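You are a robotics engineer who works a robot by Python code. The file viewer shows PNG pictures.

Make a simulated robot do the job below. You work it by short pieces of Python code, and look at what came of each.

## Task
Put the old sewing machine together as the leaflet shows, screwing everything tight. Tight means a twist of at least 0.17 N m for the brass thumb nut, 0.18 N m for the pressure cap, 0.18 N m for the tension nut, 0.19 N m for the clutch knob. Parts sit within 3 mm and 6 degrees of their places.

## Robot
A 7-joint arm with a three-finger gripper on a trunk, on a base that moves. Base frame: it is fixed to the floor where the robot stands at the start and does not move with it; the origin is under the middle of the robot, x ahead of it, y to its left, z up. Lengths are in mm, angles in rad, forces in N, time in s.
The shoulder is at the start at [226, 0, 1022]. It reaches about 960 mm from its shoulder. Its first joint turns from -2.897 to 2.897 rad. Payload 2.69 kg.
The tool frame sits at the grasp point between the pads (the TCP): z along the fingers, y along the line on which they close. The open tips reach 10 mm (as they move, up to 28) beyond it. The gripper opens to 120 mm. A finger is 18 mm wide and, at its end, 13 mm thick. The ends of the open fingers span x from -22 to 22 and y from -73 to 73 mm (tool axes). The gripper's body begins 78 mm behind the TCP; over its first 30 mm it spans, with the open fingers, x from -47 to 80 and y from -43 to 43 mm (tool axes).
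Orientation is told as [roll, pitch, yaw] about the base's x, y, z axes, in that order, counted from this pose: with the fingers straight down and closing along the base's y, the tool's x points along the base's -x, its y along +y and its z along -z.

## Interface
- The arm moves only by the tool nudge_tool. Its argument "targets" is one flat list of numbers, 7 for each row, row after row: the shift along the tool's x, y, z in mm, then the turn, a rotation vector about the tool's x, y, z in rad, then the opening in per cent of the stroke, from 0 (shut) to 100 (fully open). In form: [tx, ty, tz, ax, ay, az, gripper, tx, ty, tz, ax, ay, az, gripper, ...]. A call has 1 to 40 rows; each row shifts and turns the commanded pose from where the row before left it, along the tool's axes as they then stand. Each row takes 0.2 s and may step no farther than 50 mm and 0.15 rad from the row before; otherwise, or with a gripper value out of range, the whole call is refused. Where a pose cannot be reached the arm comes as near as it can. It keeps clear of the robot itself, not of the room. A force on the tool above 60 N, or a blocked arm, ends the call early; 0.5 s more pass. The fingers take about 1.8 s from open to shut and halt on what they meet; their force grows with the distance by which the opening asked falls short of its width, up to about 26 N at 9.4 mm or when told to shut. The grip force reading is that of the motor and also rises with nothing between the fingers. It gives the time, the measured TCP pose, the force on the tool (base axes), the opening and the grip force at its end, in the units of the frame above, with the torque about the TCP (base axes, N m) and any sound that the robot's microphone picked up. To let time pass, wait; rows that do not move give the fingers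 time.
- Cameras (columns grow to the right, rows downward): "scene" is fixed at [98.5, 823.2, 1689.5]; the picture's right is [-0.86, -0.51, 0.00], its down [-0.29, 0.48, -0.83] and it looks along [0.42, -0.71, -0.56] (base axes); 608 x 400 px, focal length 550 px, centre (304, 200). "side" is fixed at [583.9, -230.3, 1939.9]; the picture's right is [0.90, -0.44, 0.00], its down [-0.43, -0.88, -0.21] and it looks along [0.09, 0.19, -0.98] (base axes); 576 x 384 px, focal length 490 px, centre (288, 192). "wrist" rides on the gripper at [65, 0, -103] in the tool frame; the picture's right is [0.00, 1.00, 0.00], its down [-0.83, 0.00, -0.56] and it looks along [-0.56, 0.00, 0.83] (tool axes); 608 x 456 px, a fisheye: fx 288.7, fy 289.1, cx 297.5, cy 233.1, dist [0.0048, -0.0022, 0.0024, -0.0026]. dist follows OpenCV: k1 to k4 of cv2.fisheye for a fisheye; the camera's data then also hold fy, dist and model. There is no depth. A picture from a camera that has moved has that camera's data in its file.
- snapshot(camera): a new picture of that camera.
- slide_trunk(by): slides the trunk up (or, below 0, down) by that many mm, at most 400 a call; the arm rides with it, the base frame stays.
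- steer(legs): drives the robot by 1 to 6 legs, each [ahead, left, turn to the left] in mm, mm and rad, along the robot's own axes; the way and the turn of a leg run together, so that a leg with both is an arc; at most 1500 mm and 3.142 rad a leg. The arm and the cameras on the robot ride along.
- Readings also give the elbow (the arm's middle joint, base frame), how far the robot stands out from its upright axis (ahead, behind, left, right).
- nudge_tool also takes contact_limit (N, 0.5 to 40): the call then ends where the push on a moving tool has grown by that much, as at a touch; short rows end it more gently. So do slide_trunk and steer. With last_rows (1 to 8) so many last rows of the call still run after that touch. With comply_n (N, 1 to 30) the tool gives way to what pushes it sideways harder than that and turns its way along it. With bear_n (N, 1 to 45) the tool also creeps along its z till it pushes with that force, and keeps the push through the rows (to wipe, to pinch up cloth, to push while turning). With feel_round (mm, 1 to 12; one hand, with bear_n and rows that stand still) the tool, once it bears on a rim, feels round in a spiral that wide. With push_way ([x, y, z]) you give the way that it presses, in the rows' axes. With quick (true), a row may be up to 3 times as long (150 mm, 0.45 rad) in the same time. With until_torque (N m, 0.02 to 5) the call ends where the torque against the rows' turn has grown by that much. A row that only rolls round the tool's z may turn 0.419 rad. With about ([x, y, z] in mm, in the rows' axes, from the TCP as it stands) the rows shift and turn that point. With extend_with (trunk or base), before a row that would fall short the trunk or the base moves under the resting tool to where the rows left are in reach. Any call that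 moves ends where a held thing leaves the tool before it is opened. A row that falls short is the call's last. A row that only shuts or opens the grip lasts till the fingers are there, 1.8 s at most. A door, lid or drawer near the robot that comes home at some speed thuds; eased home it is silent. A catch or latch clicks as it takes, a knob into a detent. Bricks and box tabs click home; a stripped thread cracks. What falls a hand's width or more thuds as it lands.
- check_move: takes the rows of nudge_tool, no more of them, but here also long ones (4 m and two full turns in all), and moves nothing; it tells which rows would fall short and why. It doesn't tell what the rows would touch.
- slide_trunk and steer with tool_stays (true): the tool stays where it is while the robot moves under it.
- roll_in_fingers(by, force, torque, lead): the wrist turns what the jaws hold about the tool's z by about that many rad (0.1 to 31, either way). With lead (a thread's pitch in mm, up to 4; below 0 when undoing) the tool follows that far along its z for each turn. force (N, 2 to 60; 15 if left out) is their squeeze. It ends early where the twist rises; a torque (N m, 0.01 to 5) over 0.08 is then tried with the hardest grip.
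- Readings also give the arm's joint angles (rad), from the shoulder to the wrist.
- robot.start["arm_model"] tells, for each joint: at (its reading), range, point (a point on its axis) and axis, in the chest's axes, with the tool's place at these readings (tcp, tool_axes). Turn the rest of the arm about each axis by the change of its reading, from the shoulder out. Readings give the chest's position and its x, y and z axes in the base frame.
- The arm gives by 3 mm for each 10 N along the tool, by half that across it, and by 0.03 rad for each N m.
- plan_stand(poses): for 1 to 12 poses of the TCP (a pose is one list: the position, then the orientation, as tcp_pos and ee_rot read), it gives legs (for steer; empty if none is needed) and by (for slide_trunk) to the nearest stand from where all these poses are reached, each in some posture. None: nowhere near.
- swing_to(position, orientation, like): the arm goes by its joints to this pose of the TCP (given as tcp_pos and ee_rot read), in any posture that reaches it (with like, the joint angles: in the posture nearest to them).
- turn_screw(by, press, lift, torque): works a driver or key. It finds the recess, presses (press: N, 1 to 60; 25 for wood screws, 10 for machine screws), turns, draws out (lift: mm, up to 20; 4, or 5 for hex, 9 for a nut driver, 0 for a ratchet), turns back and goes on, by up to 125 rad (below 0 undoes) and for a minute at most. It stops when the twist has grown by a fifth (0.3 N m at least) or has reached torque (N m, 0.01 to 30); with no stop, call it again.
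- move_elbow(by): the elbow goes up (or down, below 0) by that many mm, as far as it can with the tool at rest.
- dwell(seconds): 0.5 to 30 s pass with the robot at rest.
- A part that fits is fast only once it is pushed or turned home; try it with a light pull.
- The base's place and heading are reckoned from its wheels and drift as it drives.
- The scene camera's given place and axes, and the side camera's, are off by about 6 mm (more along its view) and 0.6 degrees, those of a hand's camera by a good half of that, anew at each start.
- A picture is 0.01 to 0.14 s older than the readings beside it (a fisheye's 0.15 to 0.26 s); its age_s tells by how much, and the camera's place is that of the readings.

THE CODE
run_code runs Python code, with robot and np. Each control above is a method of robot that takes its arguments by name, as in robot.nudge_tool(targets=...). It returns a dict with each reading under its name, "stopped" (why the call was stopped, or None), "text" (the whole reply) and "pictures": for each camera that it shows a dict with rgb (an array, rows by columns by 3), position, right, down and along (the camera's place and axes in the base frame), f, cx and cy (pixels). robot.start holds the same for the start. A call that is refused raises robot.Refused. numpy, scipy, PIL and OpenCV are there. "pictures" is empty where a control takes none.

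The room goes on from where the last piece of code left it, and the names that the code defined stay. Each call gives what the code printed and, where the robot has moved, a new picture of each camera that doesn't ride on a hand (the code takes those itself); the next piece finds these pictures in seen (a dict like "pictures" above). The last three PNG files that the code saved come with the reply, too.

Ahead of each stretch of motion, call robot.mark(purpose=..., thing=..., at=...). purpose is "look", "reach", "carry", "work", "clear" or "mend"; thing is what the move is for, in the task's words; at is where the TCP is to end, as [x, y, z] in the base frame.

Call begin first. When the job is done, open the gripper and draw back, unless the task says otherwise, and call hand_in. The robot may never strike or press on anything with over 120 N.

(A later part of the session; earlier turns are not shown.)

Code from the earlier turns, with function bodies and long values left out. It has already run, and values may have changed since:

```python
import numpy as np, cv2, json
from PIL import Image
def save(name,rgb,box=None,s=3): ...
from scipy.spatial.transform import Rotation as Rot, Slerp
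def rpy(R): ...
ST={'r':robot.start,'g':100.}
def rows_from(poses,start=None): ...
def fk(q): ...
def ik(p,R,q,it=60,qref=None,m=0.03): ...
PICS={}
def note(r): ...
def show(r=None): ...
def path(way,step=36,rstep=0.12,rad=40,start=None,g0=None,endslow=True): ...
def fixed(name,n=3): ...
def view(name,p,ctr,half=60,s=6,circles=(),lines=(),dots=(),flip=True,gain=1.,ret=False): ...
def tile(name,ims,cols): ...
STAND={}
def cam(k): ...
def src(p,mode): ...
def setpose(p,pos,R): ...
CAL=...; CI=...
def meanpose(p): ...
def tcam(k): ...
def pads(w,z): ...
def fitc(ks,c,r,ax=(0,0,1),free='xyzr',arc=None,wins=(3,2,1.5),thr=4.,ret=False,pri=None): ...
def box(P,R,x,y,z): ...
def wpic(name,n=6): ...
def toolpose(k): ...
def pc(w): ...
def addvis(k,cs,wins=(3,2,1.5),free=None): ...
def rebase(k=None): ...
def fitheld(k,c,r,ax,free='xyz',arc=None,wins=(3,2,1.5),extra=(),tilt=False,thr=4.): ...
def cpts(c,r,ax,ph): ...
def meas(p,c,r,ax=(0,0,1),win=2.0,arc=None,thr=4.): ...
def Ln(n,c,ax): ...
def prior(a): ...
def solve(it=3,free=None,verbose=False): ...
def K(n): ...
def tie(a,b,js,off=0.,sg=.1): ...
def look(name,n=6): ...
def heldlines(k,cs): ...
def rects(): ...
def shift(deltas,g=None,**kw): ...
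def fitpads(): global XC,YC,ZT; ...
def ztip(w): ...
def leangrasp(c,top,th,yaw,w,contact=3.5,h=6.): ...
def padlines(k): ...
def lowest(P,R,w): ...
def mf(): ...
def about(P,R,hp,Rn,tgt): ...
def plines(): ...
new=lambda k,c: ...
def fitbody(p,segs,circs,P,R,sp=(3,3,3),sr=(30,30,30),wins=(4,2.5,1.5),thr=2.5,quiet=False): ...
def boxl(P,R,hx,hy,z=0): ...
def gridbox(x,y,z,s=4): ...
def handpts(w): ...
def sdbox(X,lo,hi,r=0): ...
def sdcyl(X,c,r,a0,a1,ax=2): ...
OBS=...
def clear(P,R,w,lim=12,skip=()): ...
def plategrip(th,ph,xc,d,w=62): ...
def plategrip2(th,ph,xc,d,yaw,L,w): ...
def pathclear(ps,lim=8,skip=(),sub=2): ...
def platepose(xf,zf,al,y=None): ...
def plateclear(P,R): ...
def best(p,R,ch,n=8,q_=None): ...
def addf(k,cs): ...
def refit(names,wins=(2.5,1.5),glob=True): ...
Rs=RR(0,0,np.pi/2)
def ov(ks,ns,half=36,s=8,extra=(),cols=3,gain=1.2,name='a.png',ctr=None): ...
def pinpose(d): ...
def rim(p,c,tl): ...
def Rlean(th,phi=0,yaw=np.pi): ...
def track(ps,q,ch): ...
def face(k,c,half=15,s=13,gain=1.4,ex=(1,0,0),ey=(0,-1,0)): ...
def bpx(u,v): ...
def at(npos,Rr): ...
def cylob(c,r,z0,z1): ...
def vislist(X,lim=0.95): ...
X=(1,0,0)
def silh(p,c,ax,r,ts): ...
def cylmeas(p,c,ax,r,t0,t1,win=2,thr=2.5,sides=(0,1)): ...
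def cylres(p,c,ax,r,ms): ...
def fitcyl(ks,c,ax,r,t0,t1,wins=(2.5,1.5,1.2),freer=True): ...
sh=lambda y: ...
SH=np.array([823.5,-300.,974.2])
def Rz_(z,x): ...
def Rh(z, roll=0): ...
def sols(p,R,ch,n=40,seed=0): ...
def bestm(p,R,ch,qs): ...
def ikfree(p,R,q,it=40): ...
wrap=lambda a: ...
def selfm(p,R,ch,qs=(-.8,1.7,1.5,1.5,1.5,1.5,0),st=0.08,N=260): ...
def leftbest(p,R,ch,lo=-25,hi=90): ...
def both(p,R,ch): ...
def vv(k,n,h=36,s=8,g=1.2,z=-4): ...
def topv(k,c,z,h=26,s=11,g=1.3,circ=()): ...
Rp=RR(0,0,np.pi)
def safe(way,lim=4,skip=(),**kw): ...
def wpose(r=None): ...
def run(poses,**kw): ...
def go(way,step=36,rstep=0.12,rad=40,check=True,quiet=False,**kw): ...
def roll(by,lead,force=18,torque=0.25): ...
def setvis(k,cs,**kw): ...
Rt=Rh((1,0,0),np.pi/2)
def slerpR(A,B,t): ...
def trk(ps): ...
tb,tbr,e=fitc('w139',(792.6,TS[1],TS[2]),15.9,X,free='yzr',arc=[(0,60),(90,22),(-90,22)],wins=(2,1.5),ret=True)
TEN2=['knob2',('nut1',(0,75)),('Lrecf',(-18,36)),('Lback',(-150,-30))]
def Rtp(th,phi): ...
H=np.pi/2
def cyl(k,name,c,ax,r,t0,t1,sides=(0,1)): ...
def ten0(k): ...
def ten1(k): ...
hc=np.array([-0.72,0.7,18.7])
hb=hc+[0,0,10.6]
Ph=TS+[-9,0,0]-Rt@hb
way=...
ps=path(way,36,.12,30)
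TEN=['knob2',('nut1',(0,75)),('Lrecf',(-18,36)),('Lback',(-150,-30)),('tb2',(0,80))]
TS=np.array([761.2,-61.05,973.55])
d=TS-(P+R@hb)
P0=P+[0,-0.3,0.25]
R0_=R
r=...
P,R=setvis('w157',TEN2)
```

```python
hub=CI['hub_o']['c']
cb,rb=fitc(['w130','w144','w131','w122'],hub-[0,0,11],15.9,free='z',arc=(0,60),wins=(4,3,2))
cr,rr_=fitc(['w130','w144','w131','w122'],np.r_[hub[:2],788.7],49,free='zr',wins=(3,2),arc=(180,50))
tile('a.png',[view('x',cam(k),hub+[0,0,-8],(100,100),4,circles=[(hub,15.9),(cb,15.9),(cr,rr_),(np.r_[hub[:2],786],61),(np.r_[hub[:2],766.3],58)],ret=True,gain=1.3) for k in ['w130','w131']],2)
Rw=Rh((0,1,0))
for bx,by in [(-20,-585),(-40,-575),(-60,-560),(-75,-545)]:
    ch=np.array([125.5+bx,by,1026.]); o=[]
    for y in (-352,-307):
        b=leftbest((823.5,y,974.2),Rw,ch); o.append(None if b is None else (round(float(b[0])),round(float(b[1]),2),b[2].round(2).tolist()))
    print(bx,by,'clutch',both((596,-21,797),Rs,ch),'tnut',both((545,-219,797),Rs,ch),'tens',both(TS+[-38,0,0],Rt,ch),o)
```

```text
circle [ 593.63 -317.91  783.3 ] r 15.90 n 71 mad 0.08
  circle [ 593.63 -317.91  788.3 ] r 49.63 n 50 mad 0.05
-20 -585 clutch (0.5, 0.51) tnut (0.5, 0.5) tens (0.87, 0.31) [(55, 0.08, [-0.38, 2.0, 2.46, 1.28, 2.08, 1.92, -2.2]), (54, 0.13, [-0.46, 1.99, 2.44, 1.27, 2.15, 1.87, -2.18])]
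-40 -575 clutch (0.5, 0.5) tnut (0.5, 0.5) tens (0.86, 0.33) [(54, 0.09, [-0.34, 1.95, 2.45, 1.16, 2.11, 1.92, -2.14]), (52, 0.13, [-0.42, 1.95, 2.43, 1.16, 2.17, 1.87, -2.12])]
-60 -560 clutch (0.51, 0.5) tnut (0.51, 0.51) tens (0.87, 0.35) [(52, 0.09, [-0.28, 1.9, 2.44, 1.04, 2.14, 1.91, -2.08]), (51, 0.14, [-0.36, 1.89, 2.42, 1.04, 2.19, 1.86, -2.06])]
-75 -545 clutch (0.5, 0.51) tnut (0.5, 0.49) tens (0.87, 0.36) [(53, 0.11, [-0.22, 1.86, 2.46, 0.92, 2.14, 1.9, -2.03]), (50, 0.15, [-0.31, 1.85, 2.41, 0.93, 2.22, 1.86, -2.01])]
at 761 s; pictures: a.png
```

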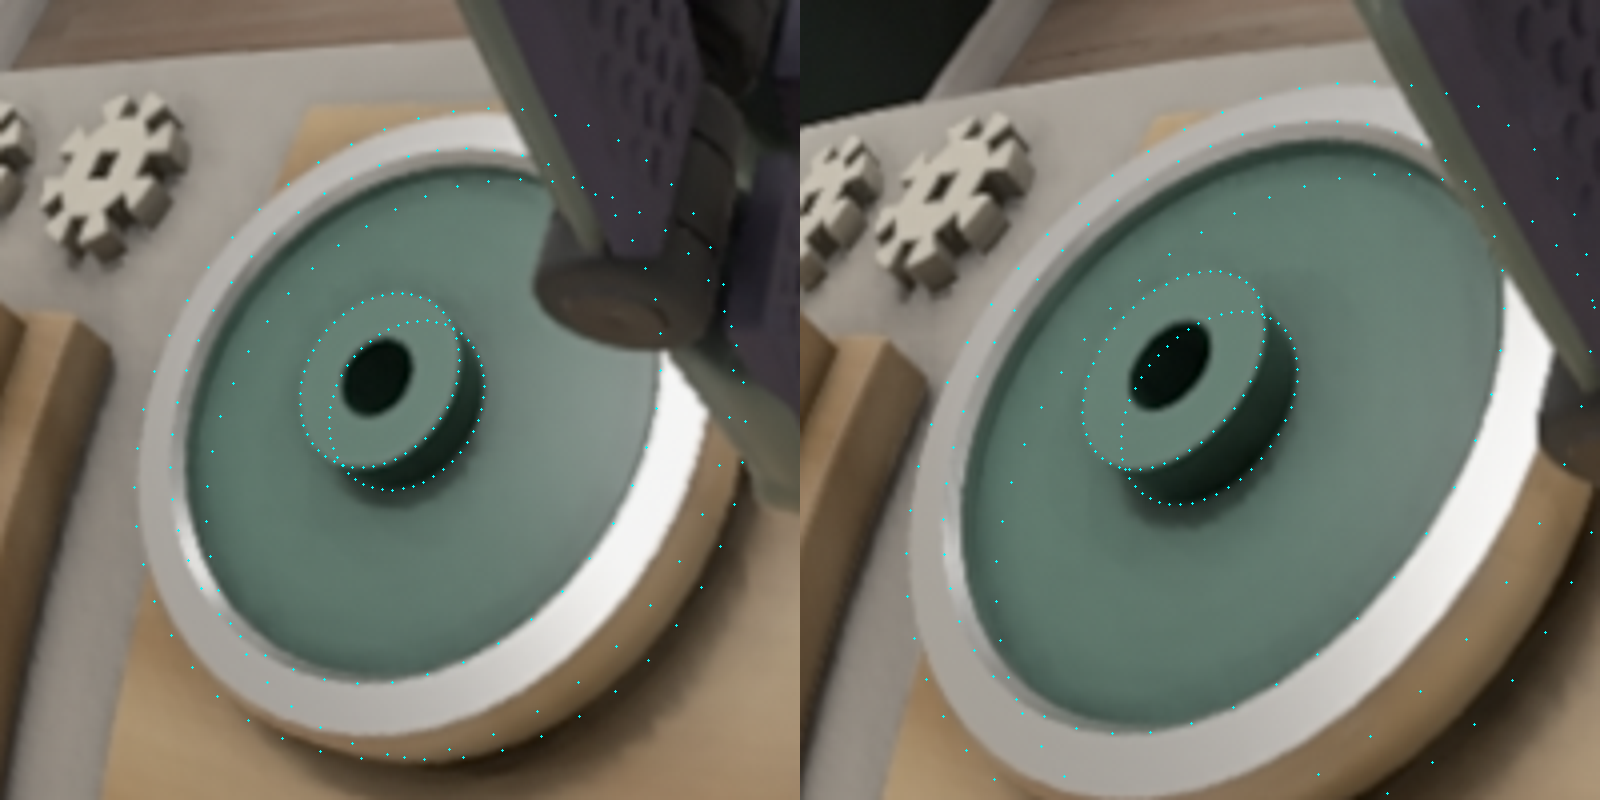

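```python
def Rwx(th,phi=0): return Rot.from_rotvec([th,0,0]).as_matrix()@Rp@Rot.from_rotvec([0,0,phi]).as_matrix()
Rw=Rwx(H); print(Rw)
def simpath(ps,q,ch):
    T=track(ps,np.array(q),np.array(ch))
    for (e,m,q),p in zip(T,ps): print('%.3f %.2f'%(e,m),q,fk(q)[2][3]+ch,p[0])
sv=ST['cmd']
Pw=np.array([594.3,-317.4,813.]); ST['cmd']=(Pw,Rp)
Phw=np.array([824.2,-353,974.7])
wayw=[(Pw+[4,-2,30],Rp,0),(np.array([660,-345,905.]),Rwx(.3*H),0),(np.array([760,-375,965.]),Rwx(.75*H),0),(Phw+[-8,-12,0],Rw,0),(Phw,Rw,0),(Phw+[0,46,0],Rw,0)]
ps=path(wayw,36,.12,30); ST['cmd']=sv
for bx,by in [(-45,-580)]:
    ch=np.array([125.5+bx,by,1026.])
    S=selfm(Pw,Rp,ch); s=min(S,key=lambda s:abs(s[0]-15)); q=s[2]
    q,e=ik(Pw-ch,Rp,[q[0],q[1],q[2],q[3],1.4,1.5,-0.5]); print(q,e)
    simpath(ps,q,ch)
```

```text
[[ 1. -0.  0.]
 [-0. -0.  1.]
 [-0. -1. -0.]]
[-1.49  1.76  1.66  1.85  1.41  1.43 -0.34] 4.350590789038519e-05
0.000 0.38 [-1.48  1.79  1.63  1.84  1.38  1.46 -0.34] [ 247.14 -232.48 1100.97] [ 597.01 -318.74  832.34]
0.000 0.32 [-1.43  1.84  1.62  1.84  1.4   1.49 -0.39] [ 263.88 -241.24 1121.51] [ 609.35 -323.99  854.11]
0.000 0.26 [-1.36  1.91  1.64  1.83  1.45  1.51 -0.46] [ 287.49 -254.56 1142.09] [ 625.03 -330.49  869.86]
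0.000 0.20 [-1.27  1.96  1.66  1.82  1.49  1.55 -0.53] [ 311.49 -270.68 1160.15] [ 640.7  -336.99  885.61]
0.000 0.15 [-1.19  2.01  1.7   1.8   1.54  1.6  -0.58] [ 335.48 -289.09 1174.95] [ 656.51 -343.34  900.74]
0.000 0.12 [-1.09  2.05  1.75  1.77  1.59  1.65 -0.62] [ 359.68 -308.93 1184.9 ] [ 673.02 -348.9   912.8 ]
0.000 0.10 [-1.    2.07  1.81  1.73  1.65  1.7  -0.65] [ 383.48 -329.81 1190.44] [ 689.95 -353.98  922.97]
0.000 0.08 [-0.9   2.08  1.87  1.68  1.71  1.75 -0.67] [ 406.07 -351.51 1192.56] [ 706.88 -359.06  933.13]
0.000 0.08 [-0.8   2.08  1.94  1.62  1.77  1.81 -0.67] [ 427.19 -373.65 1191.52] [ 723.82 -364.14  943.29]
0.000 0.09 [-0.7   2.08  2.01  1.56  1.83  1.86 -0.67] [ 446.67 -395.96 1187.61] [ 740.75 -369.23  953.45]
0.000 0.10 [-0.61  2.06  2.09  1.49  1.9   1.91 -0.65] [ 464.33 -417.66 1180.66] [ 757.71 -373.12  962.56]
0.000 0.07 [-0.53  2.04  2.17  1.41  1.98  1.94 -0.63] [ 480.1  -436.85 1169.46] [ 774.79 -372.37  967.55]
0.000 0.05 [-0.46  2.    2.25  1.32  2.06  1.96 -0.6 ] [ 494.38 -454.63 1154.83] [ 791.92 -369.32  970.51]
0.000 0.04 [-0.39  1.95  2.34  1.22  2.14  1.97 -0.57] [ 507.26 -472.11 1137.45] [ 809.05 -366.27  973.47]
0.000 0.08 [-0.37  1.92  2.39  1.13  2.19  1.93 -0.53] [ 512.46 -475.46 1124.53] [ 824.19 -346.5   974.7 ]
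0.000 0.12 [-0.41  1.92  2.4   1.13  2.2   1.89 -0.53] [ 508.15 -463.25 1125.22] [ 824.2  -319.57  974.7 ]
0.000 0.14 [-0.43  1.92  2.4   1.12  2.21  1.87 -0.52] [ 506.17 -457.84 1125.24] [ 824.2 -307.   974.7]
at 761 s; pictures: none, as the robot has not moved
```

```python
rebase('w157'); P,R=ST['cmd']; g=pc(28)
OBS['tstack']=lambda X_:np.maximum(np.hypot(X_[:,1]-TS[1],X_[:,2]-TS[2])-14.2,np.abs(X_[:,0]-788)-5)
robot.mark(purpose='clear',thing='tension spring',at=(P+[-30,0,0]).tolist())
r=shift([(0,0,0,g)])
look('w158')
robot.mark(purpose='reach',thing='handwheel',at=[594.3,-317.4,812.5])
g2=pc(44)
way=[(P+[-28,0,0],Rt,g),(np.array([706,-90,945.]),Rtp(.75*H,.8*H),g),(np.array([684,-150,915.]),Rtp(.5*H,.55*H),g2),(np.array([645,-230,893.]),Rtp(.25*H,.28*H),g2),(np.array([597,-315,875.]),Rp,g2)]
ps=path(way,38,.13,25); print(len(ps),pathclear(ps,6)); trk(ps)
r=safe(way,lim=2,step=38,rstep=.13,rad=25)
look('w159')
x,y,h=r['robot x, y, heading']; print(x,y,h)
dv=np.array([-45-x,-574-y]); c_,s_=np.cos(h),np.sin(h)
r=note(robot.steer(legs=[[float(c_*dv[0]+s_*dv[1]),float(-s_*dv[0]+c_*dv[1]),float(-h)]],tool_stays=True)); show(r); print(r['robot x, y, heading'])
ST['stand']=2; CAL['b'][2]=CAL['b'][1].copy(); ST['cmd']=wpose()
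look('w160')
tile('a.png',[np.array(Image.fromarray(np.uint8(PICS[k]['rgb'][::-1,::-1])).resize((912,684),Image.LANCZOS)) for k in ('w158','w159','w160')],2)
```

```text
t 761.2 tcp [752.0, -55.6, 973.4] rot [-1.571, 0.002, 1.572] F [-0.2, 0.0, 0.4] T [-0.01, 0.01, 0.01] w 27.9 gf 0.0 stop None
   q [-1.871, 0.979, 1.442, 2.279, 2.536, 0.527, 1.073] elb [194.0, 0.0, 828.3] chest [148.5, -298.7, 1022.3]
    ['mean force: [-0.12, -0.49, 0.16]', "joints allow a turn about the tool's z of: [2.443, -4.887]"]
20 []
0.000 0.25 [-1.94  0.99  1.47  2.32  2.5   0.51  1.08] [170.66  -2.9  829.23]
0.000 0.20 [-1.96  1.02  1.45  2.37  2.45  0.61  1.03] [163.4   -0.52 836.06]
0.000 0.17 [-1.94  1.04  1.42  2.39  2.4   0.74  0.95] [167.85   6.45 845.63]
0.000 0.16 [-1.91  1.08  1.38  2.41  2.33  0.85  0.87] [173.8   14.63 857.75]
0.000 0.15 [-1.88  1.12  1.35  2.41  2.25  0.95  0.79] [181.22  22.98 871.21]
0.000 0.14 [-1.84  1.14  1.32  2.43  2.22  1.07  0.67] [194.09  29.6  880.55]
0.000 0.12 [-1.79  1.17  1.29  2.44  2.19  1.18  0.54] [210.21  35.92 890.39]
0.000 0.12 [-1.73  1.2   1.26  2.45  2.15  1.28  0.41] [227.57  41.31 900.7 ]
0.000 0.12 [-1.68  1.22  1.24  2.44  2.09  1.37  0.29] [245.53  45.22 910.3 ]
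0.000 0.13 [-1.62  1.25  1.22  2.44  2.03  1.46  0.16] [264.6   47.78 919.71]
0.000 0.13 [-1.55  1.28  1.21  2.44  1.99  1.55  0.  ] [287.09  49.26 931.36]
0.000 0.13 [-1.49  1.31  1.19  2.43  1.93  1.64 -0.15] [310.08  48.38 941.17]
0.000 0.14 [-1.42  1.33  1.18  2.42  1.87  1.71 -0.3 ] [332.5   45.31 948.58]
0.000 0.16 [-1.36  1.34  1.18  2.4   1.8   1.77 -0.44] [353.54  40.5  953.41]
0.000 0.18 [-1.3   1.36  1.18  2.39  1.74  1.83 -0.6 ] [376.06  34.01 960.09]
0.000 0.13 [-1.23  1.38  1.18  2.37  1.68  1.88 -0.76] [398.93  25.53 966.83]
0.000 0.09 [-1.16  1.39  1.19  2.35  1.61  1.92 -0.92] [419.74  15.75 971.  ]
0.000 0.07 [-1.11  1.4   1.2   2.32  1.54  1.94 -1.08] [438.06   5.37 972.86]
0.000 0.06 [-1.07  1.4   1.21  2.3   1.49  1.95 -1.19] [450.02  -2.39 973.05]
0.000 0.06 [-1.05  1.4   1.21  2.3   1.46  1.95 -1.24] [455.07  -5.92 972.88]
t 766.7 tcp [597.6, -310.6, 876.0] rot [-0.002, 0.0, -3.14] F [-0.3, 0.7, 0.2] T [0.02, -0.01, 0.03] w 43.6 gf 0.1 stop None
   q [-1.121, 1.662, 1.347, 2.297, 1.354, 1.676, -1.199] elb [434.6, 10.3, 1063.3] chest [147.9, -298.0, 1024.6]
    ["joints allow a turn about the tool's z of: [4.189, -1.92]"]
   world [ 597.07 -316.79  876.  ] err [ 0.07 -1.79  1.  ] [ 2.   -0.   -0.07]
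20.6 -298.1 0.004
t 774.7 tcp [598.6, -312.1, 875.5] rot [0.001, 0.003, 3.138] F [0.1, 0.2, -0.7] T [-0.02, 0.05, 0.01] w 43.6 gf 0.1 stop None
   q [-1.47, 1.609, 1.379, 1.812, 1.487, 1.747, -0.351] elb [255.6, -221.3, 1045.1] chest [82.6, -576.0, 1023.2]
[-42.5, -577.3, -0.001]
at 775 s; pictures: scene, side, a.png
```

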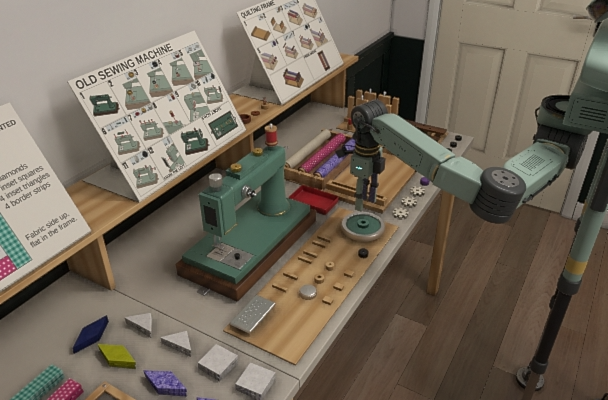

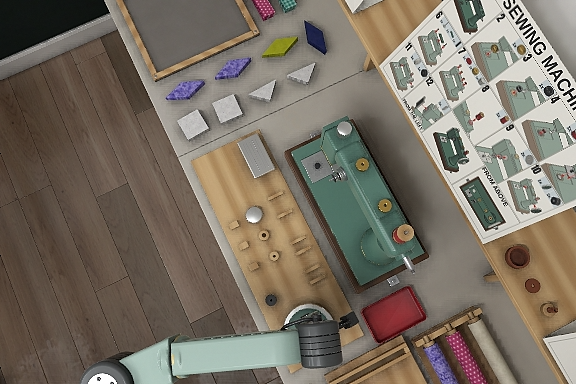

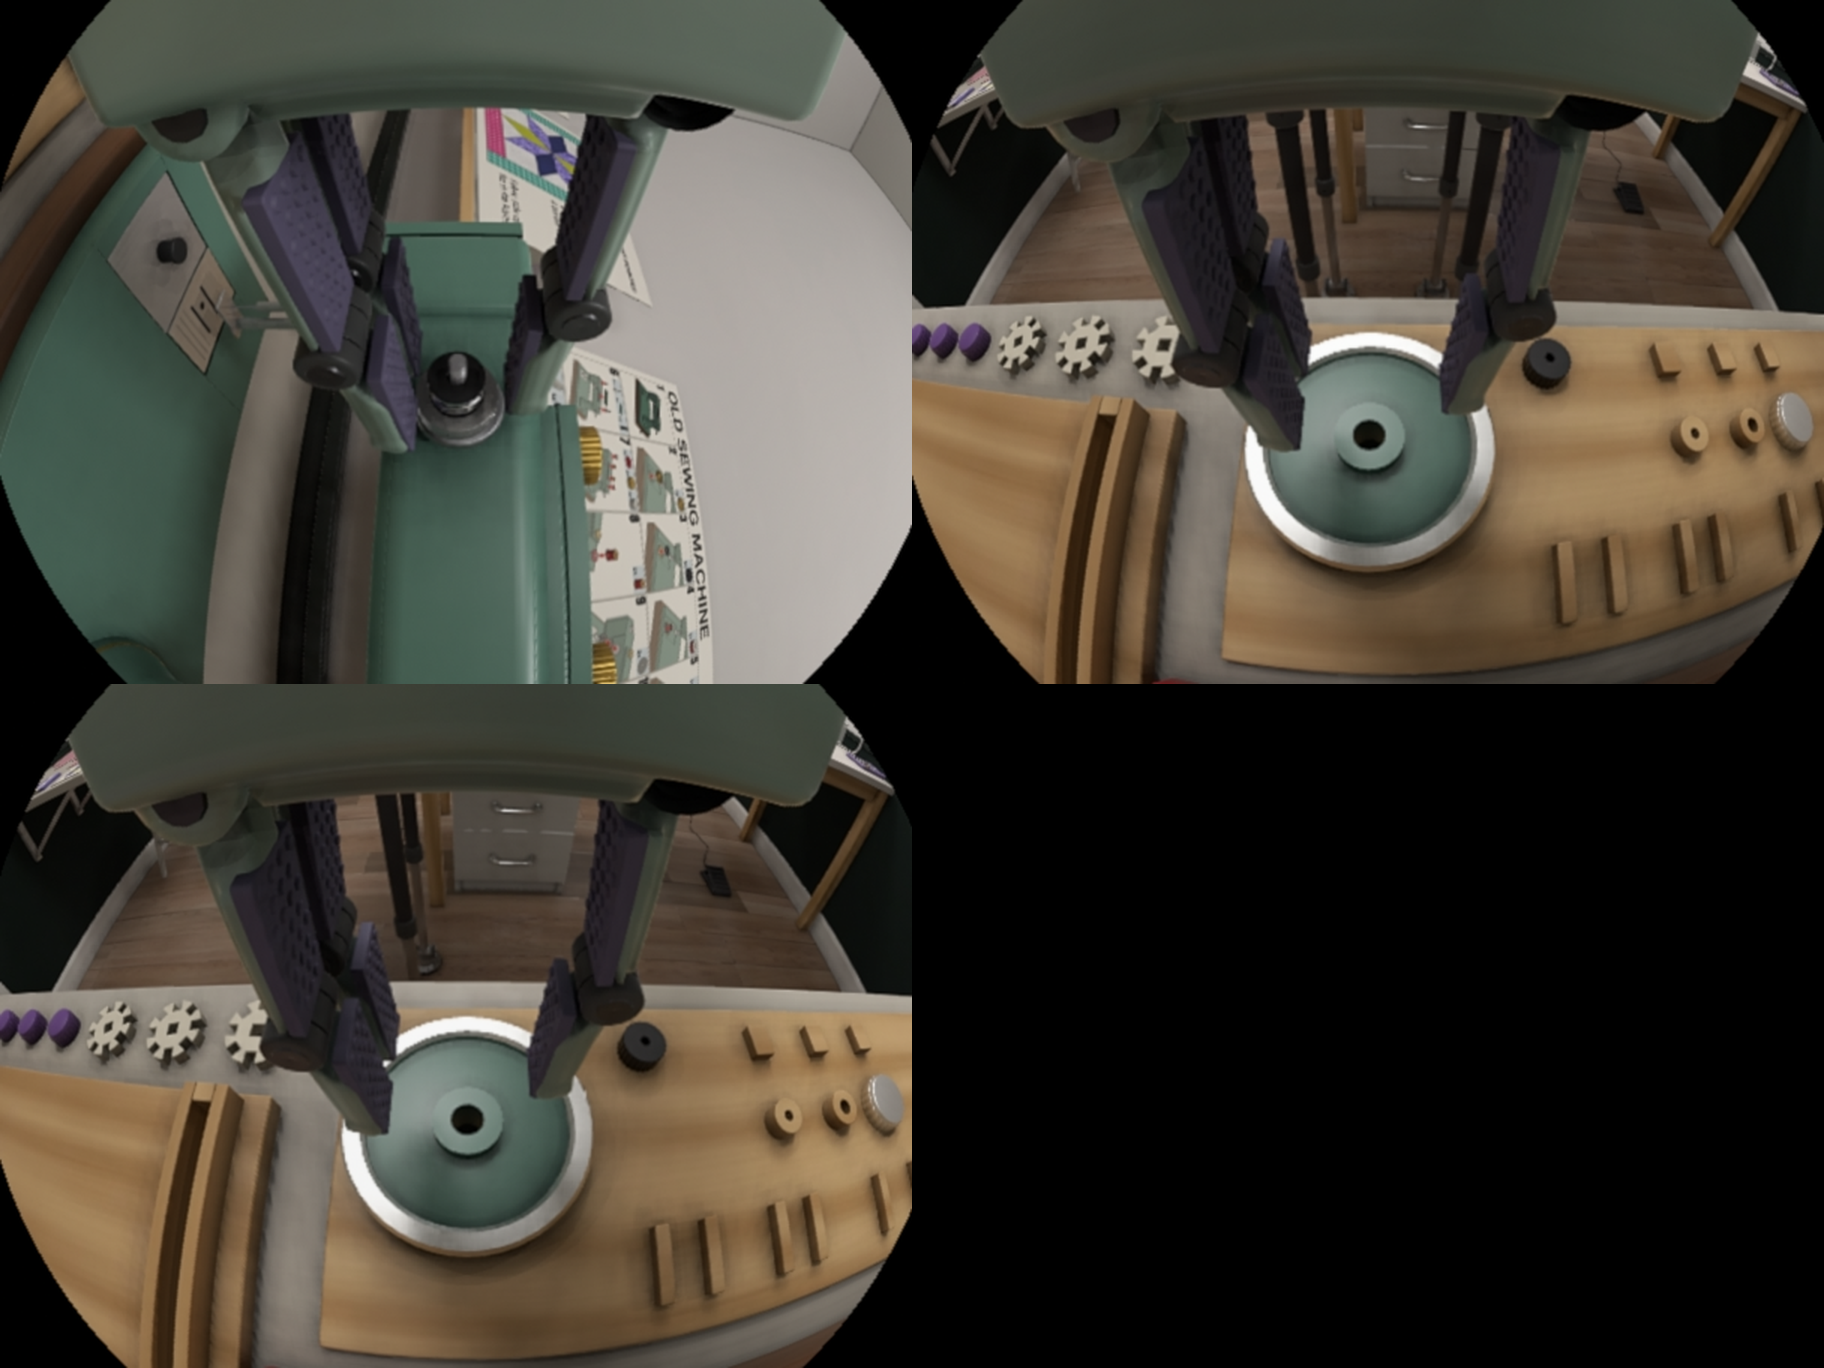

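```python
BW=['hub_o','hub_h','tnut','pstand','sstand','clutch_o']
P,R=setvis('w159',BW)
solve(3,lambda a:a==('b',1) or (a[0]=='d' and STAND.get(a[1])==1)); print(CAL['b'])
CAL['b'][2]=CAL['b'][1].copy()
addvis('w160',['hub_o','hub_h','pstand','clutch_o'],wins=(9,7,5,3,2),free=lambda a:a==('b',2))
addvis('w160',BW,free=lambda a:a in(('b',2),('d','w160'))); print(CAL['b'])
P,R=toolpose('w160'); print(P,rpy(R),wpose()[0])
tile('a.png',[view('x',cam('w160'),CI[n]['c'],30,8,circles=[(CI[n]['c'],CI[n]['r'])],ret=True) for n in BW],3)
rebase('w160')
Pw=np.r_[CI['hub_o']['c'][:2],0]-Rp@np.array([-0.65,0.5,0]); Pw[2]=812.6
wayw=[(Pw+[0,0,0],Rp,pc(42)),(Pw+[4,-2,30],Rp,0),(np.array([660,-345,905.]),Rwx(.3*H),0),(np.array([760,-375,965.]),Rwx(.75*H),0),(Phw+[-8,-12,0],Rw,0),(Phw,Rw,0),(Phw+[0,46,0],Rw,0)]
ps=path(wayw,36,.12,30); print(robot.check_move(targets=rows_from(ps))['text']); trk(ps)
```

```text
w159 d [ 0.38  0.47 -0.69  0.56 -0.93 -0.09] [('hub_o', 66, 0.12), ('hub_h', 30, 0.08), ('tnut', 41, 0.32), ('pstand', 31, 0.12), ('sstand', 29, 0.17), ('clutch_o', 40, 0.1)]
  tool [ 597.56 -315.52  875.06] rot err [2.45 0.41 4.37]
{0: array([0., 0., 0.]), 1: array([ 0.53, -6.21, -0.6 ]), 2: array([-0.18, -6.44, -1.66])}
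w160 d [0. 0. 0. 0. 0. 0.] [('hub_o', 63, 0.15), ('hub_h', 30, 0.13), ('pstand', 30, 0.21), ('clutch_o', 40, 0.1)]
w160 d [-0.   -0.02 -0.44  0.94 -0.46 -0.03] [('hub_o', 63, 0.12), ('hub_h', 30, 0.11), ('tnut', 41, 0.33), ('pstand', 30, 0.17), ('sstand', 28, 0.15), ('clutch_o', 40, 0.13)]
{0: array([0., 0., 0.]), 1: array([ 0.53, -6.21, -0.6 ]), 2: array([-0.72, -8.53, -1.72])}
[ 597.17 -320.01  874.74] [-0.    0.    3.14] [ 597.52 -320.67  875.6 ]
every row is in reach
0.000 0.28 [-1.48  1.58  1.41  1.82  1.52  1.72 -0.35] [ 250.97 -221.17 1033.77]
0.000 0.32 [-1.49  1.54  1.46  1.84  1.57  1.68 -0.35] [ 247.43 -220.41 1016.77]
0.000 0.30 [-1.47  1.56  1.44  1.82  1.54  1.7  -0.35] [ 252.73 -221.36 1025.54]
0.000 0.28 [-1.41  1.63  1.44  1.83  1.58  1.73 -0.41] [ 273.72 -227.03 1047.87]
0.000 0.25 [-1.34  1.69  1.46  1.83  1.63  1.76 -0.47] [ 297.41 -236.26 1068.93]
0.000 0.22 [-1.27  1.74  1.48  1.82  1.68  1.79 -0.52] [ 321.39 -248.63 1088.55]
0.000 0.18 [-1.19  1.8   1.52  1.79  1.73  1.83 -0.56] [ 345.2  -263.83 1105.78]
0.000 0.14 [-1.11  1.84  1.57  1.76  1.78  1.87 -0.59] [ 368.66 -281.22 1119.12]
0.000 0.10 [-1.02  1.88  1.63  1.72  1.84  1.9  -0.6 ] [ 391.33 -300.46 1129.19]
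0.000 0.07 [-0.94  1.9   1.69  1.67  1.9   1.94 -0.61] [ 412.75 -321.21 1136.54]
0.000 0.03 [-0.85  1.92  1.76  1.62  1.96  1.98 -0.61] [ 432.72 -343.04 1141.13]
0.000 0.03 [-0.75  1.97  1.87  1.55  1.98  1.98 -0.62] [ 450.36 -370.54 1152.98]
0.000 0.03 [-0.66  2.    1.99  1.48  2.    1.98 -0.61] [ 466.58 -398.2  1159.22]
0.000 0.03 [-0.57  2.    2.11  1.41  2.05  1.98 -0.6 ] [ 481.4  -421.92 1156.43]
0.000 0.03 [-0.49  1.98  2.21  1.32  2.11  1.98 -0.58] [ 495.21 -442.98 1147.14]
0.000 0.03 [-0.41  1.95  2.31  1.22  2.17  1.98 -0.56] [ 507.94 -462.23 1132.72]
0.000 0.07 [-0.4   1.91  2.36  1.14  2.22  1.93 -0.52] [ 512.66 -465.01 1120.83]
0.000 0.11 [-0.43  1.92  2.37  1.13  2.23  1.89 -0.51] [ 508.23 -453.12 1121.43]
0.000 0.13 [-0.45  1.92  2.37  1.13  2.24  1.87 -0.51] [ 506.2  -447.87 1121.41]
at 775 s; pictures: scene, side, a.png
```

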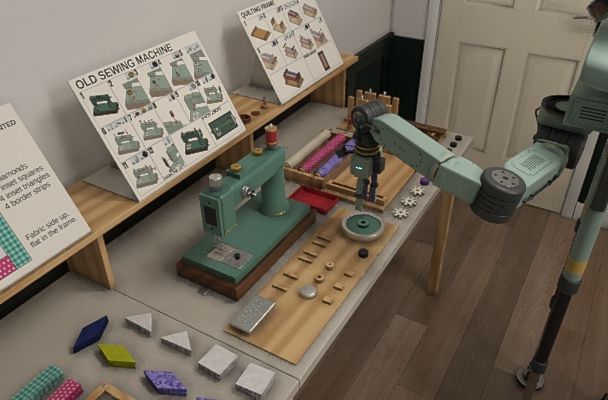

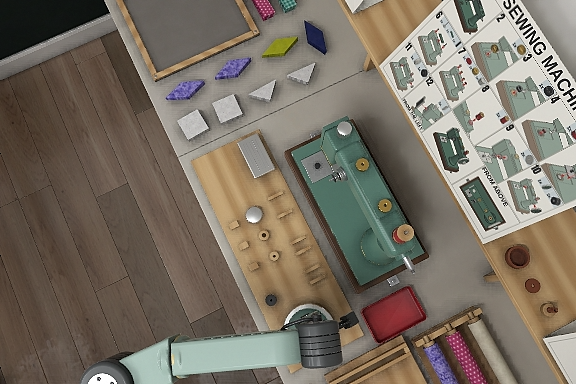

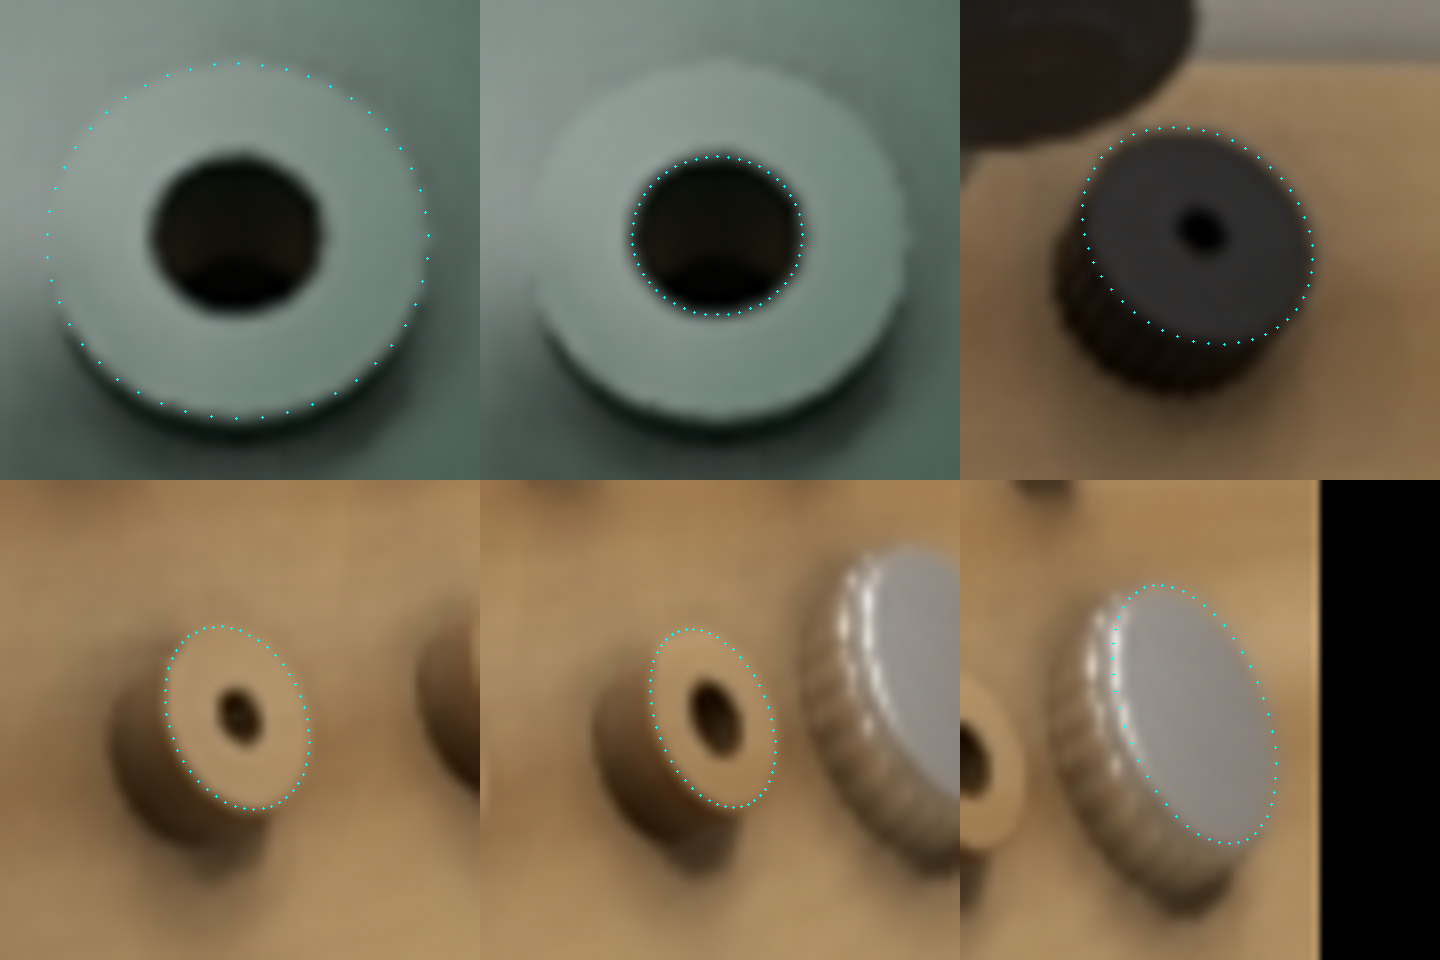

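```python
Pw[2]=812.2
r=go([(Pw+[0,0,24],Rp,pc(43)),(Pw+[0,0,14],Rp,pc(42))],step=26,rad=8)
look('w161'); P,R=setvis('w161',['hub_o','hub_h','tnut','pstand'])
rebase('w161')
r=go([(Pw,Rp,pc(41))],step=6,contact_limit=3)
look('w162'); P,R=setvis('w162',['hub_o','hub_h','tnut','pstand'])
dt=R.T@(CI['hub_o']['c']-P); print('hub in tool',dt,mf())
save('a.png',PICS['w162']['rgb'][::-1,::-1],s=2.5)
```

```text
t 776.6 tcp [595.9, -308.2, 827.1] rot [0.002, 0.001, -3.138] F [-0.4, -0.7, 0.9] T [0.0, 0.02, -0.02] w 41.5 gf 0.1 stop None
   q [-1.492, 1.552, 1.457, 1.838, 1.559, 1.686, -0.353] elb [246.5, -219.4, 1020.3] chest [82.6, -576.2, 1023.2]
    ["joints allow a turn about the tool's z of: [3.316, -2.618]"]
   world [ 594.83 -316.47  827.1 ] err [0.54 0.94 0.9 ] [-2.   -1.    1.88]
w161 d [-0.6  -0.49 -0.68  0.5   0.16 -0.11] [('hub_o', 86, 0.13), ('hub_h', 39, 0.27), ('tnut', 46, 0.36), ('pstand', 34, 0.21)]
  tool [ 593.98 -316.67  826.23] rot err [-1.46 -0.54  1.92]
t 778.2 tcp [596.1, -309.3, 813.2] rot [0.002, 0.001, -3.138] F [0.5, 0.2, -0.3] T [0.0, 0.01, -0.03] w 41.5 gf 0.1 stop None
   q [-1.492, 1.534, 1.48, 1.841, 1.581, 1.667, -0.353] elb [248.4, -218.3, 1016.6] chest [82.6, -576.2, 1023.2]
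    ["joints allow a turn about the tool's z of: [3.316, -2.618]"]
   world [ 595.02 -317.57  813.2 ] err [ 0.74 -0.16  1.  ] [-2.   -1.    1.88]
w162 d [-0.11 -0.35 -0.87  1.25 -0.28 -0.2 ] [('hub_o', 90, 0.14), ('hub_h', 42, 0.32), ('tnut', 48, 0.41), ('pstand', 35, 0.25)]
  tool [ 594.11 -317.27  812.16] rot err [-0.89 -1.13  1.94]
hub in tool [-0.5   0.62 19.06] [ 0.05  0.07 -0.18]
at 779 s; pictures: scene, side, a.png
```

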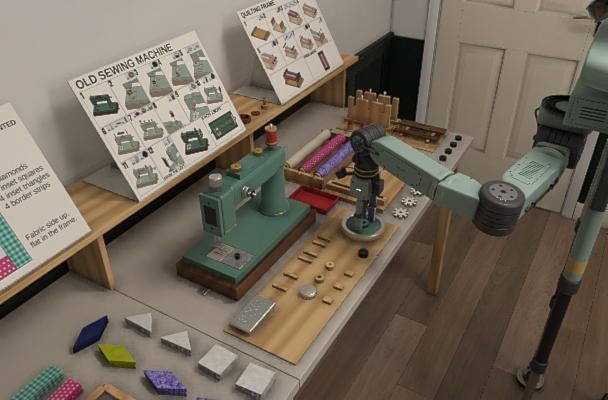

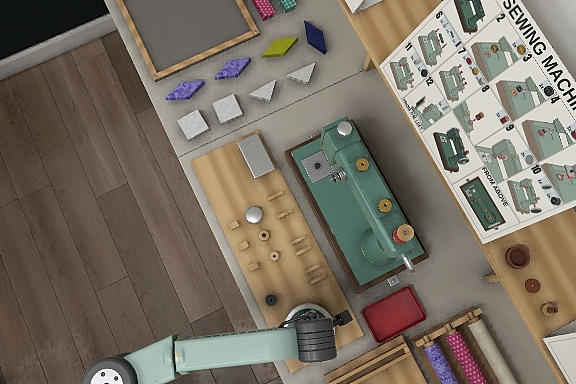

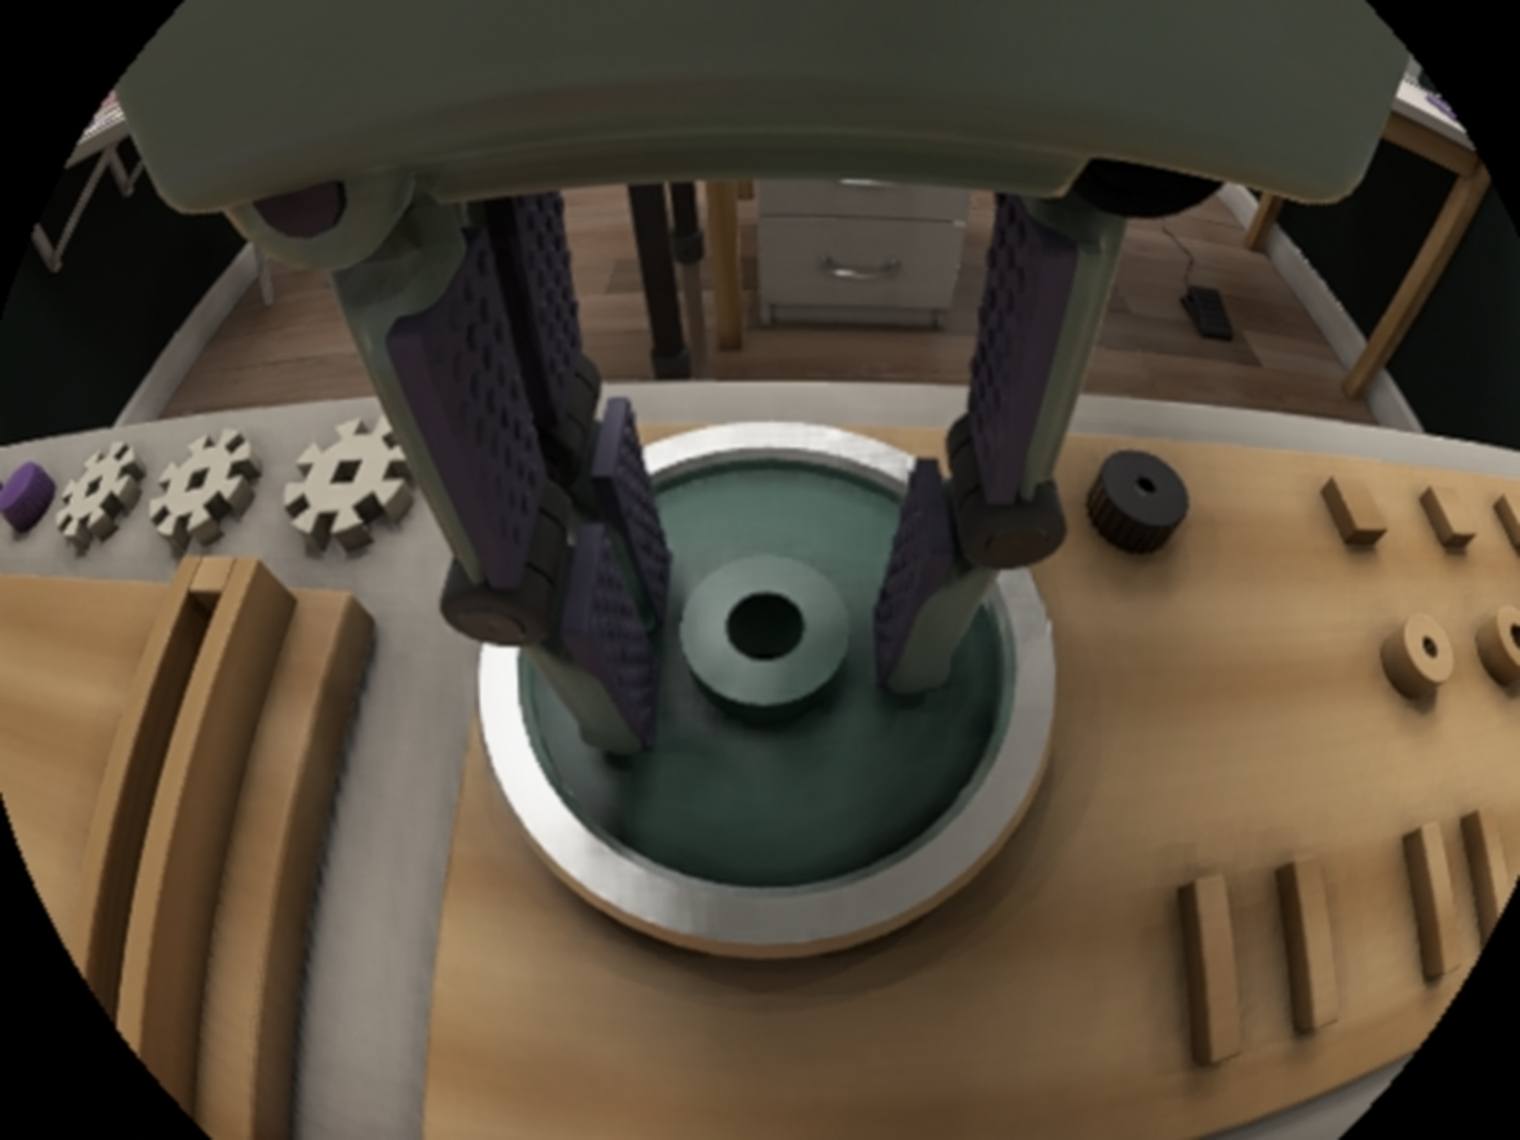

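```python
ci_,ri_=fitc('w162',np.r_[CI['hub_o']['c'][:2],788.3],49.6,free='xyr',arc=[(0,75),(180,25)])
co_,ro_=fitc('w162',np.r_[CI['hub_o']['c'][:2],788.3],58,free='xyr',arc=[(0,40)],wins=(4,3,2))
rebase('w162')
r=shift([(0,0,-0.3,0),(0,0,0,0),(0,0,0,0)])
robot.mark(purpose='carry',thing='handwheel',at=[824,-309,974.7])
r=shift([(0,0,1.5),(0,0,2.5),(0,0,2.5)])
r=note(robot.dwell(seconds=2.0)); show(r)
look('w163')
hc,ha,cs=fitheld('w163',(-0.5,0.6,19.0),7.08,(0,0,1),free='xyz',extra=[(0,15.89,None),(4.8,ri_,[(0,75),(180,25)])],tilt=True)
view('a.png',tcam('w163'),hc+[8,0,0],130,4,circles=cs,gain=1.2)
```

```text
circle [ 593.68 -317.87  788.3 ] r 49.49 n 48 mad 0.09
  circle [ 593.51 -317.98  788.3 ] r 57.68 n 20 mad 0.08
t 779.8 tcp [595.9, -309.1, 813.4] rot [0.001, -0.001, -3.136] F [-0.9, 0.0, 0.0] T [0.0, 0.01, 0.01] w 31.0 gf 25.8 stop None
   q [-1.492, 1.534, 1.48, 1.841, 1.58, 1.667, -0.353] elb [248.4, -218.3, 1016.6] chest [82.6, -576.2, 1023.2]
    ['mean force: [0.02, 0.22, 0.13]', "joints allow a turn about the tool's z of: [3.316, -2.618]"]
t 780.7 tcp [595.6, -309.0, 816.7] rot [0.002, -0.001, -3.137] F [0.8, -0.1, -7.8] T [-0.01, 0.0, 0.01] w 31.0 gf 25.9 stop None
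   q [-1.491, 1.539, 1.475, 1.841, 1.573, 1.672, -0.356] elb [247.3, -220.8, 1015.6] chest [82.9, -576.1, 1023.1]
    ["joints allow a turn about the tool's z of: [3.316, -2.618]"]
t 782.7 tcp [595.9, -308.8, 816.7] rot [0.002, 0.0, -3.137] F [-0.3, 0.4, -7.3] T [0.02, 0.0, 0.01] w 31.0 gf 25.9 stop None
   q [-1.491, 1.539, 1.475, 1.841, 1.574, 1.672, -0.356] elb [247.3, -220.8, 1015.6] chest [82.9, -576.1, 1023.1]
    ['mean force: [-0.03, 0.06, -7.41]']
  held [-0.41  0.7  18.92] r 7.08 axis [  0.17  -0.27 100.  ] n 177 mad 0.14
at 783 s; pictures: scene, side, a.png
```

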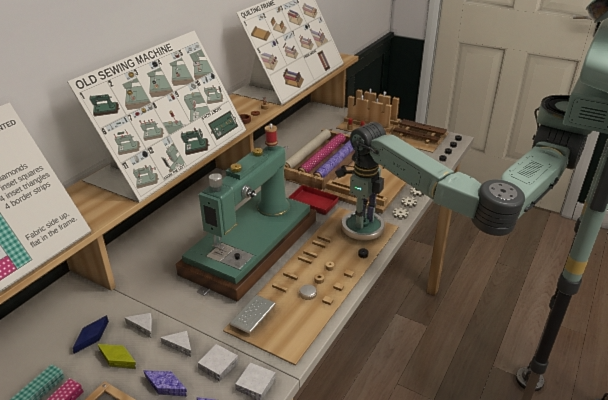

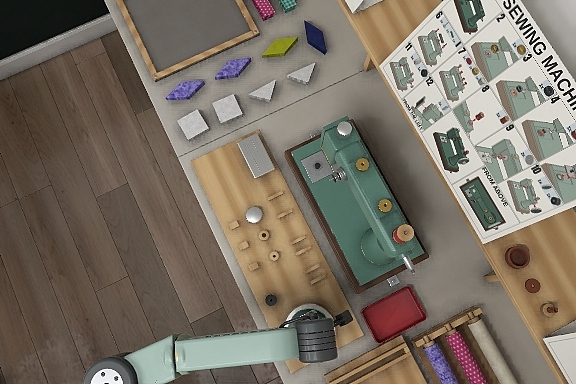

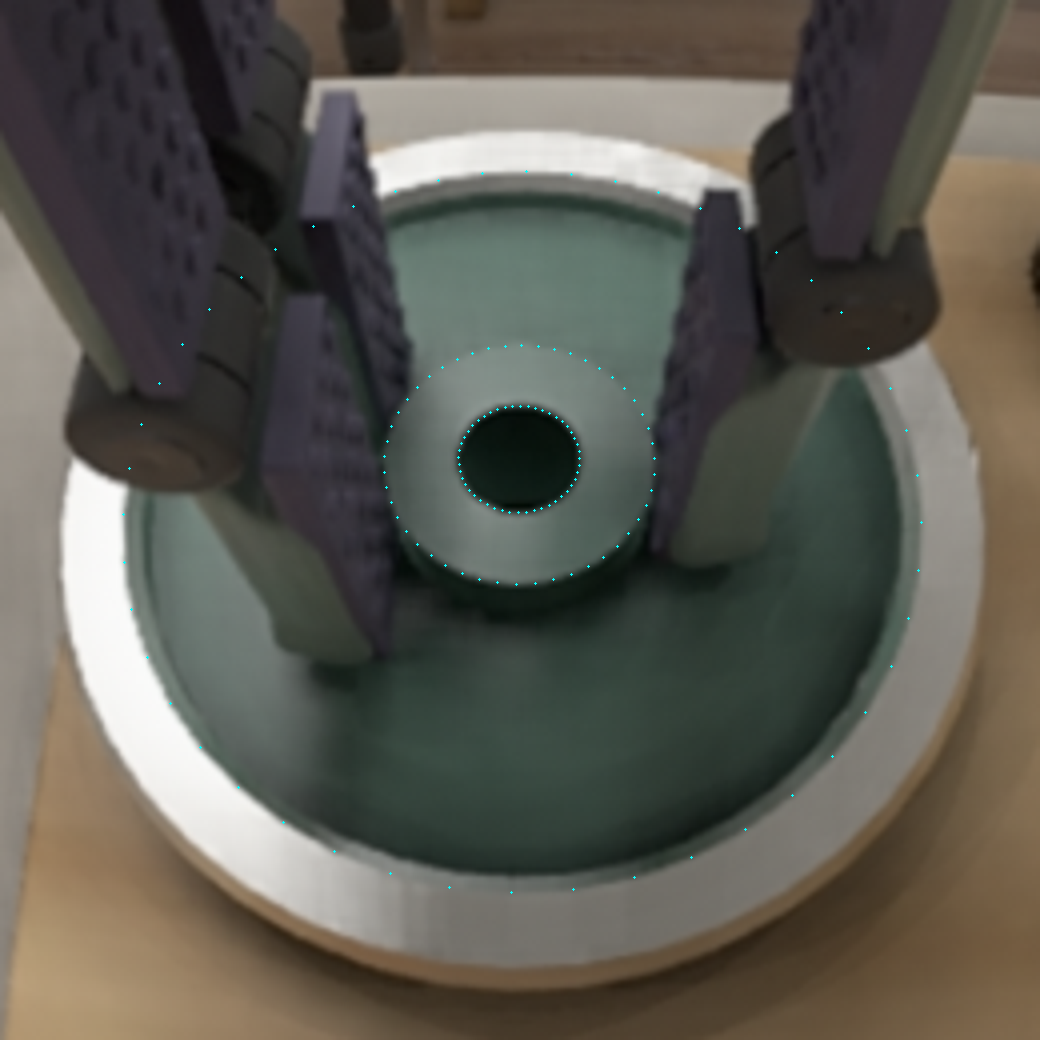

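```python
P,R=setvis('w163',['tnut','pstand']); print(wpose()[0]); 
OBS.pop('wheel',None)
def ycyl(c,r,y0,y1):
    def f(X_):
        a=np.hypot(X_[:,0]-c[0],X_[:,2]-c[2])-r; b=np.maximum(y0-X_[:,1],X_[:,1]-y1)
        return np.where((a<0)&(b<0),np.maximum(a,b),np.hypot(np.maximum(a,0),np.maximum(b,0)))
    return f
def boxob(x0,x1,y0,y1,z0,z1):
    lo=np.array([x0,y0,z0],float); hi=np.array([x1,y1,z1],float)
    def f(X_):
        d=np.maximum(lo-X_,X_-hi); return np.where((d<0).all(1),d.max(1),np.linalg.norm(np.maximum(d,0),axis=1))
    return f
OBS['shaft']=ycyl(SH,7,-291.5,-250); OBS['stub']=ycyl(SH,3.5,-300,-290); OBS['wboss']=ycyl(SH,18,-263,-240)
OBS['tray']=boxob(715,860,-410,-315,760,795); OBS['quilt']=boxob(560,800,-760,-405,760,805); OBS['rollers']=boxob(790,980,-760,-420,760,850)
a=np.linspace(0,2*np.pi,60); WP=np.array([(rr*np.cos(t),rr*np.sin(t),z) for t in a for rr,z in [(61,26),(61,35),(61,43),(57,46),(45,46),(33,46),(20,46),(9,46)]])
def heldclear(ps,A,lim=12):
    return [(i,min((round(float(f(p+A@R.T).min()),1),n) for n,f in OBS.items())) for i,(p,R,g) in enumerate(ps)]
hb=hc+[0,0,26.9]
Phw=SH+[0,-10,0]-Rw@hb; print(Phw)
ST['cmd']=(P,R)
wayw=[(P+[4,-2,28],Rp,0),(np.array([660,-348,908.]),Rwx(.3*H),0),(np.array([760,-378,968.]),Rwx(.78*H),0),(Phw+[-8,-12,0],Rw,0),(Phw,Rw,0)]
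ps=path(wayw,22,.08,30); print(len(ps),pathclear(ps,10)); print(heldclear(ps,WP))
print(robot.check_move(targets=rows_from(ps))['text'])
```

```text
w163 d [ 0.63 -1.38  0.   -1.28 -0.21  0.33] [('tnut', 47, 0.3), ('pstand', 34, 0.25)]
  tool [ 595.23 -318.45  816.48] rot err [-2.3   1.04  1.  ]
[ 594.82 -317.07  816.7 ]
[ 823.91 -355.82  974.9 ]
23 []
[(0, (14.8, 'board')), (1, (23.1, 'quilt')), (2, (22.7, 'quilt')), (3, (24.1, 'quilt')), (4, (27.6, 'quilt')), (5, (32.5, 'quilt')), (6, (38.4, 'quilt')), (7, (44.0, 'quilt')), (8, (49.1, 'quilt')), (9, (54.2, 'quilt')), (10, (59.6, 'quilt')), (11, (62.8, 'column')), (12, (58.8, 'column')), (13, (48.9, 'shaft')), (14, (37.4, 'stub')), (15, (29.6, 'stub')), (16, (25.7, 'stub')), (17, (24.7, 'stub')), (18, (25.0, 'stub')), (19, (24.3, 'stub')), (20, (22.8, 'stub')), (21, (16.3, 'stub')), (22, (10.9, 'stub'))]
every row is in reach
at 783 s; pictures: scene, side
```

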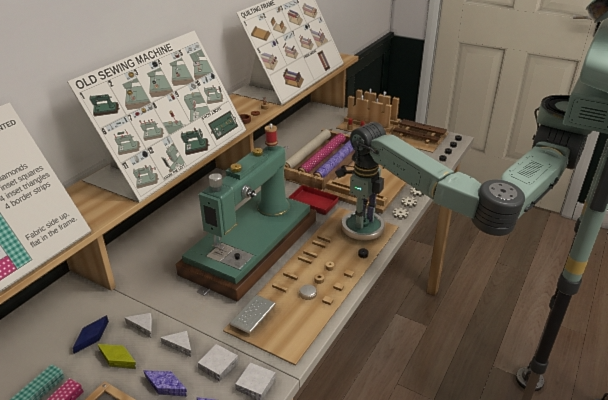

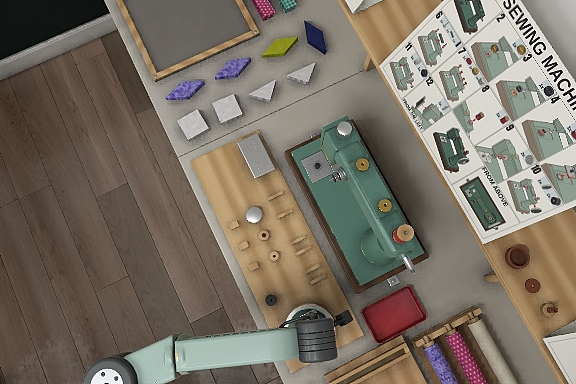

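```python
r=safe(wayw,lim=6,step=22,rstep=.08,rad=30)
look('w164'); print(mf())
h2,ha,cs=fitheld('w164',hc,7.08,(0,0,1),free='xyz',extra=[(0,15.89,None),(4.8,ri_,[(0,75),(180,25)])],tilt=True)
fixed('f164')
save('a.png',PICS['w164']['rgb'][::-1,::-1],s=2.5)
```

```text
t 788.4 tcp [823.8, -347.9, 976.8] rot [-1.568, -0.001, 3.139] F [-0.5, -0.2, -7.2] T [-0.26, 0.0, -0.01] w 31.0 gf 25.9 stop None
   q [-0.414, 1.899, 2.292, 1.154, 2.269, 1.976, -0.501] elb [514.9, -460.5, 1116.3] chest [82.5, -574.5, 1022.7]
    ["joints allow a turn about the tool's z of: [3.491, -2.443]"]
   world [ 822.66 -356.56  976.8 ] err [-1.25 -0.73  1.9 ] [-2.79  1.01 -4.31]
[-0.24 -0.22 -7.03]
  held [-0.31  0.73 18.86] r 7.08 axis [  0.07   0.13 100.  ] n 162 mad 0.17
at 789 s; pictures: scene, side, a.png
```

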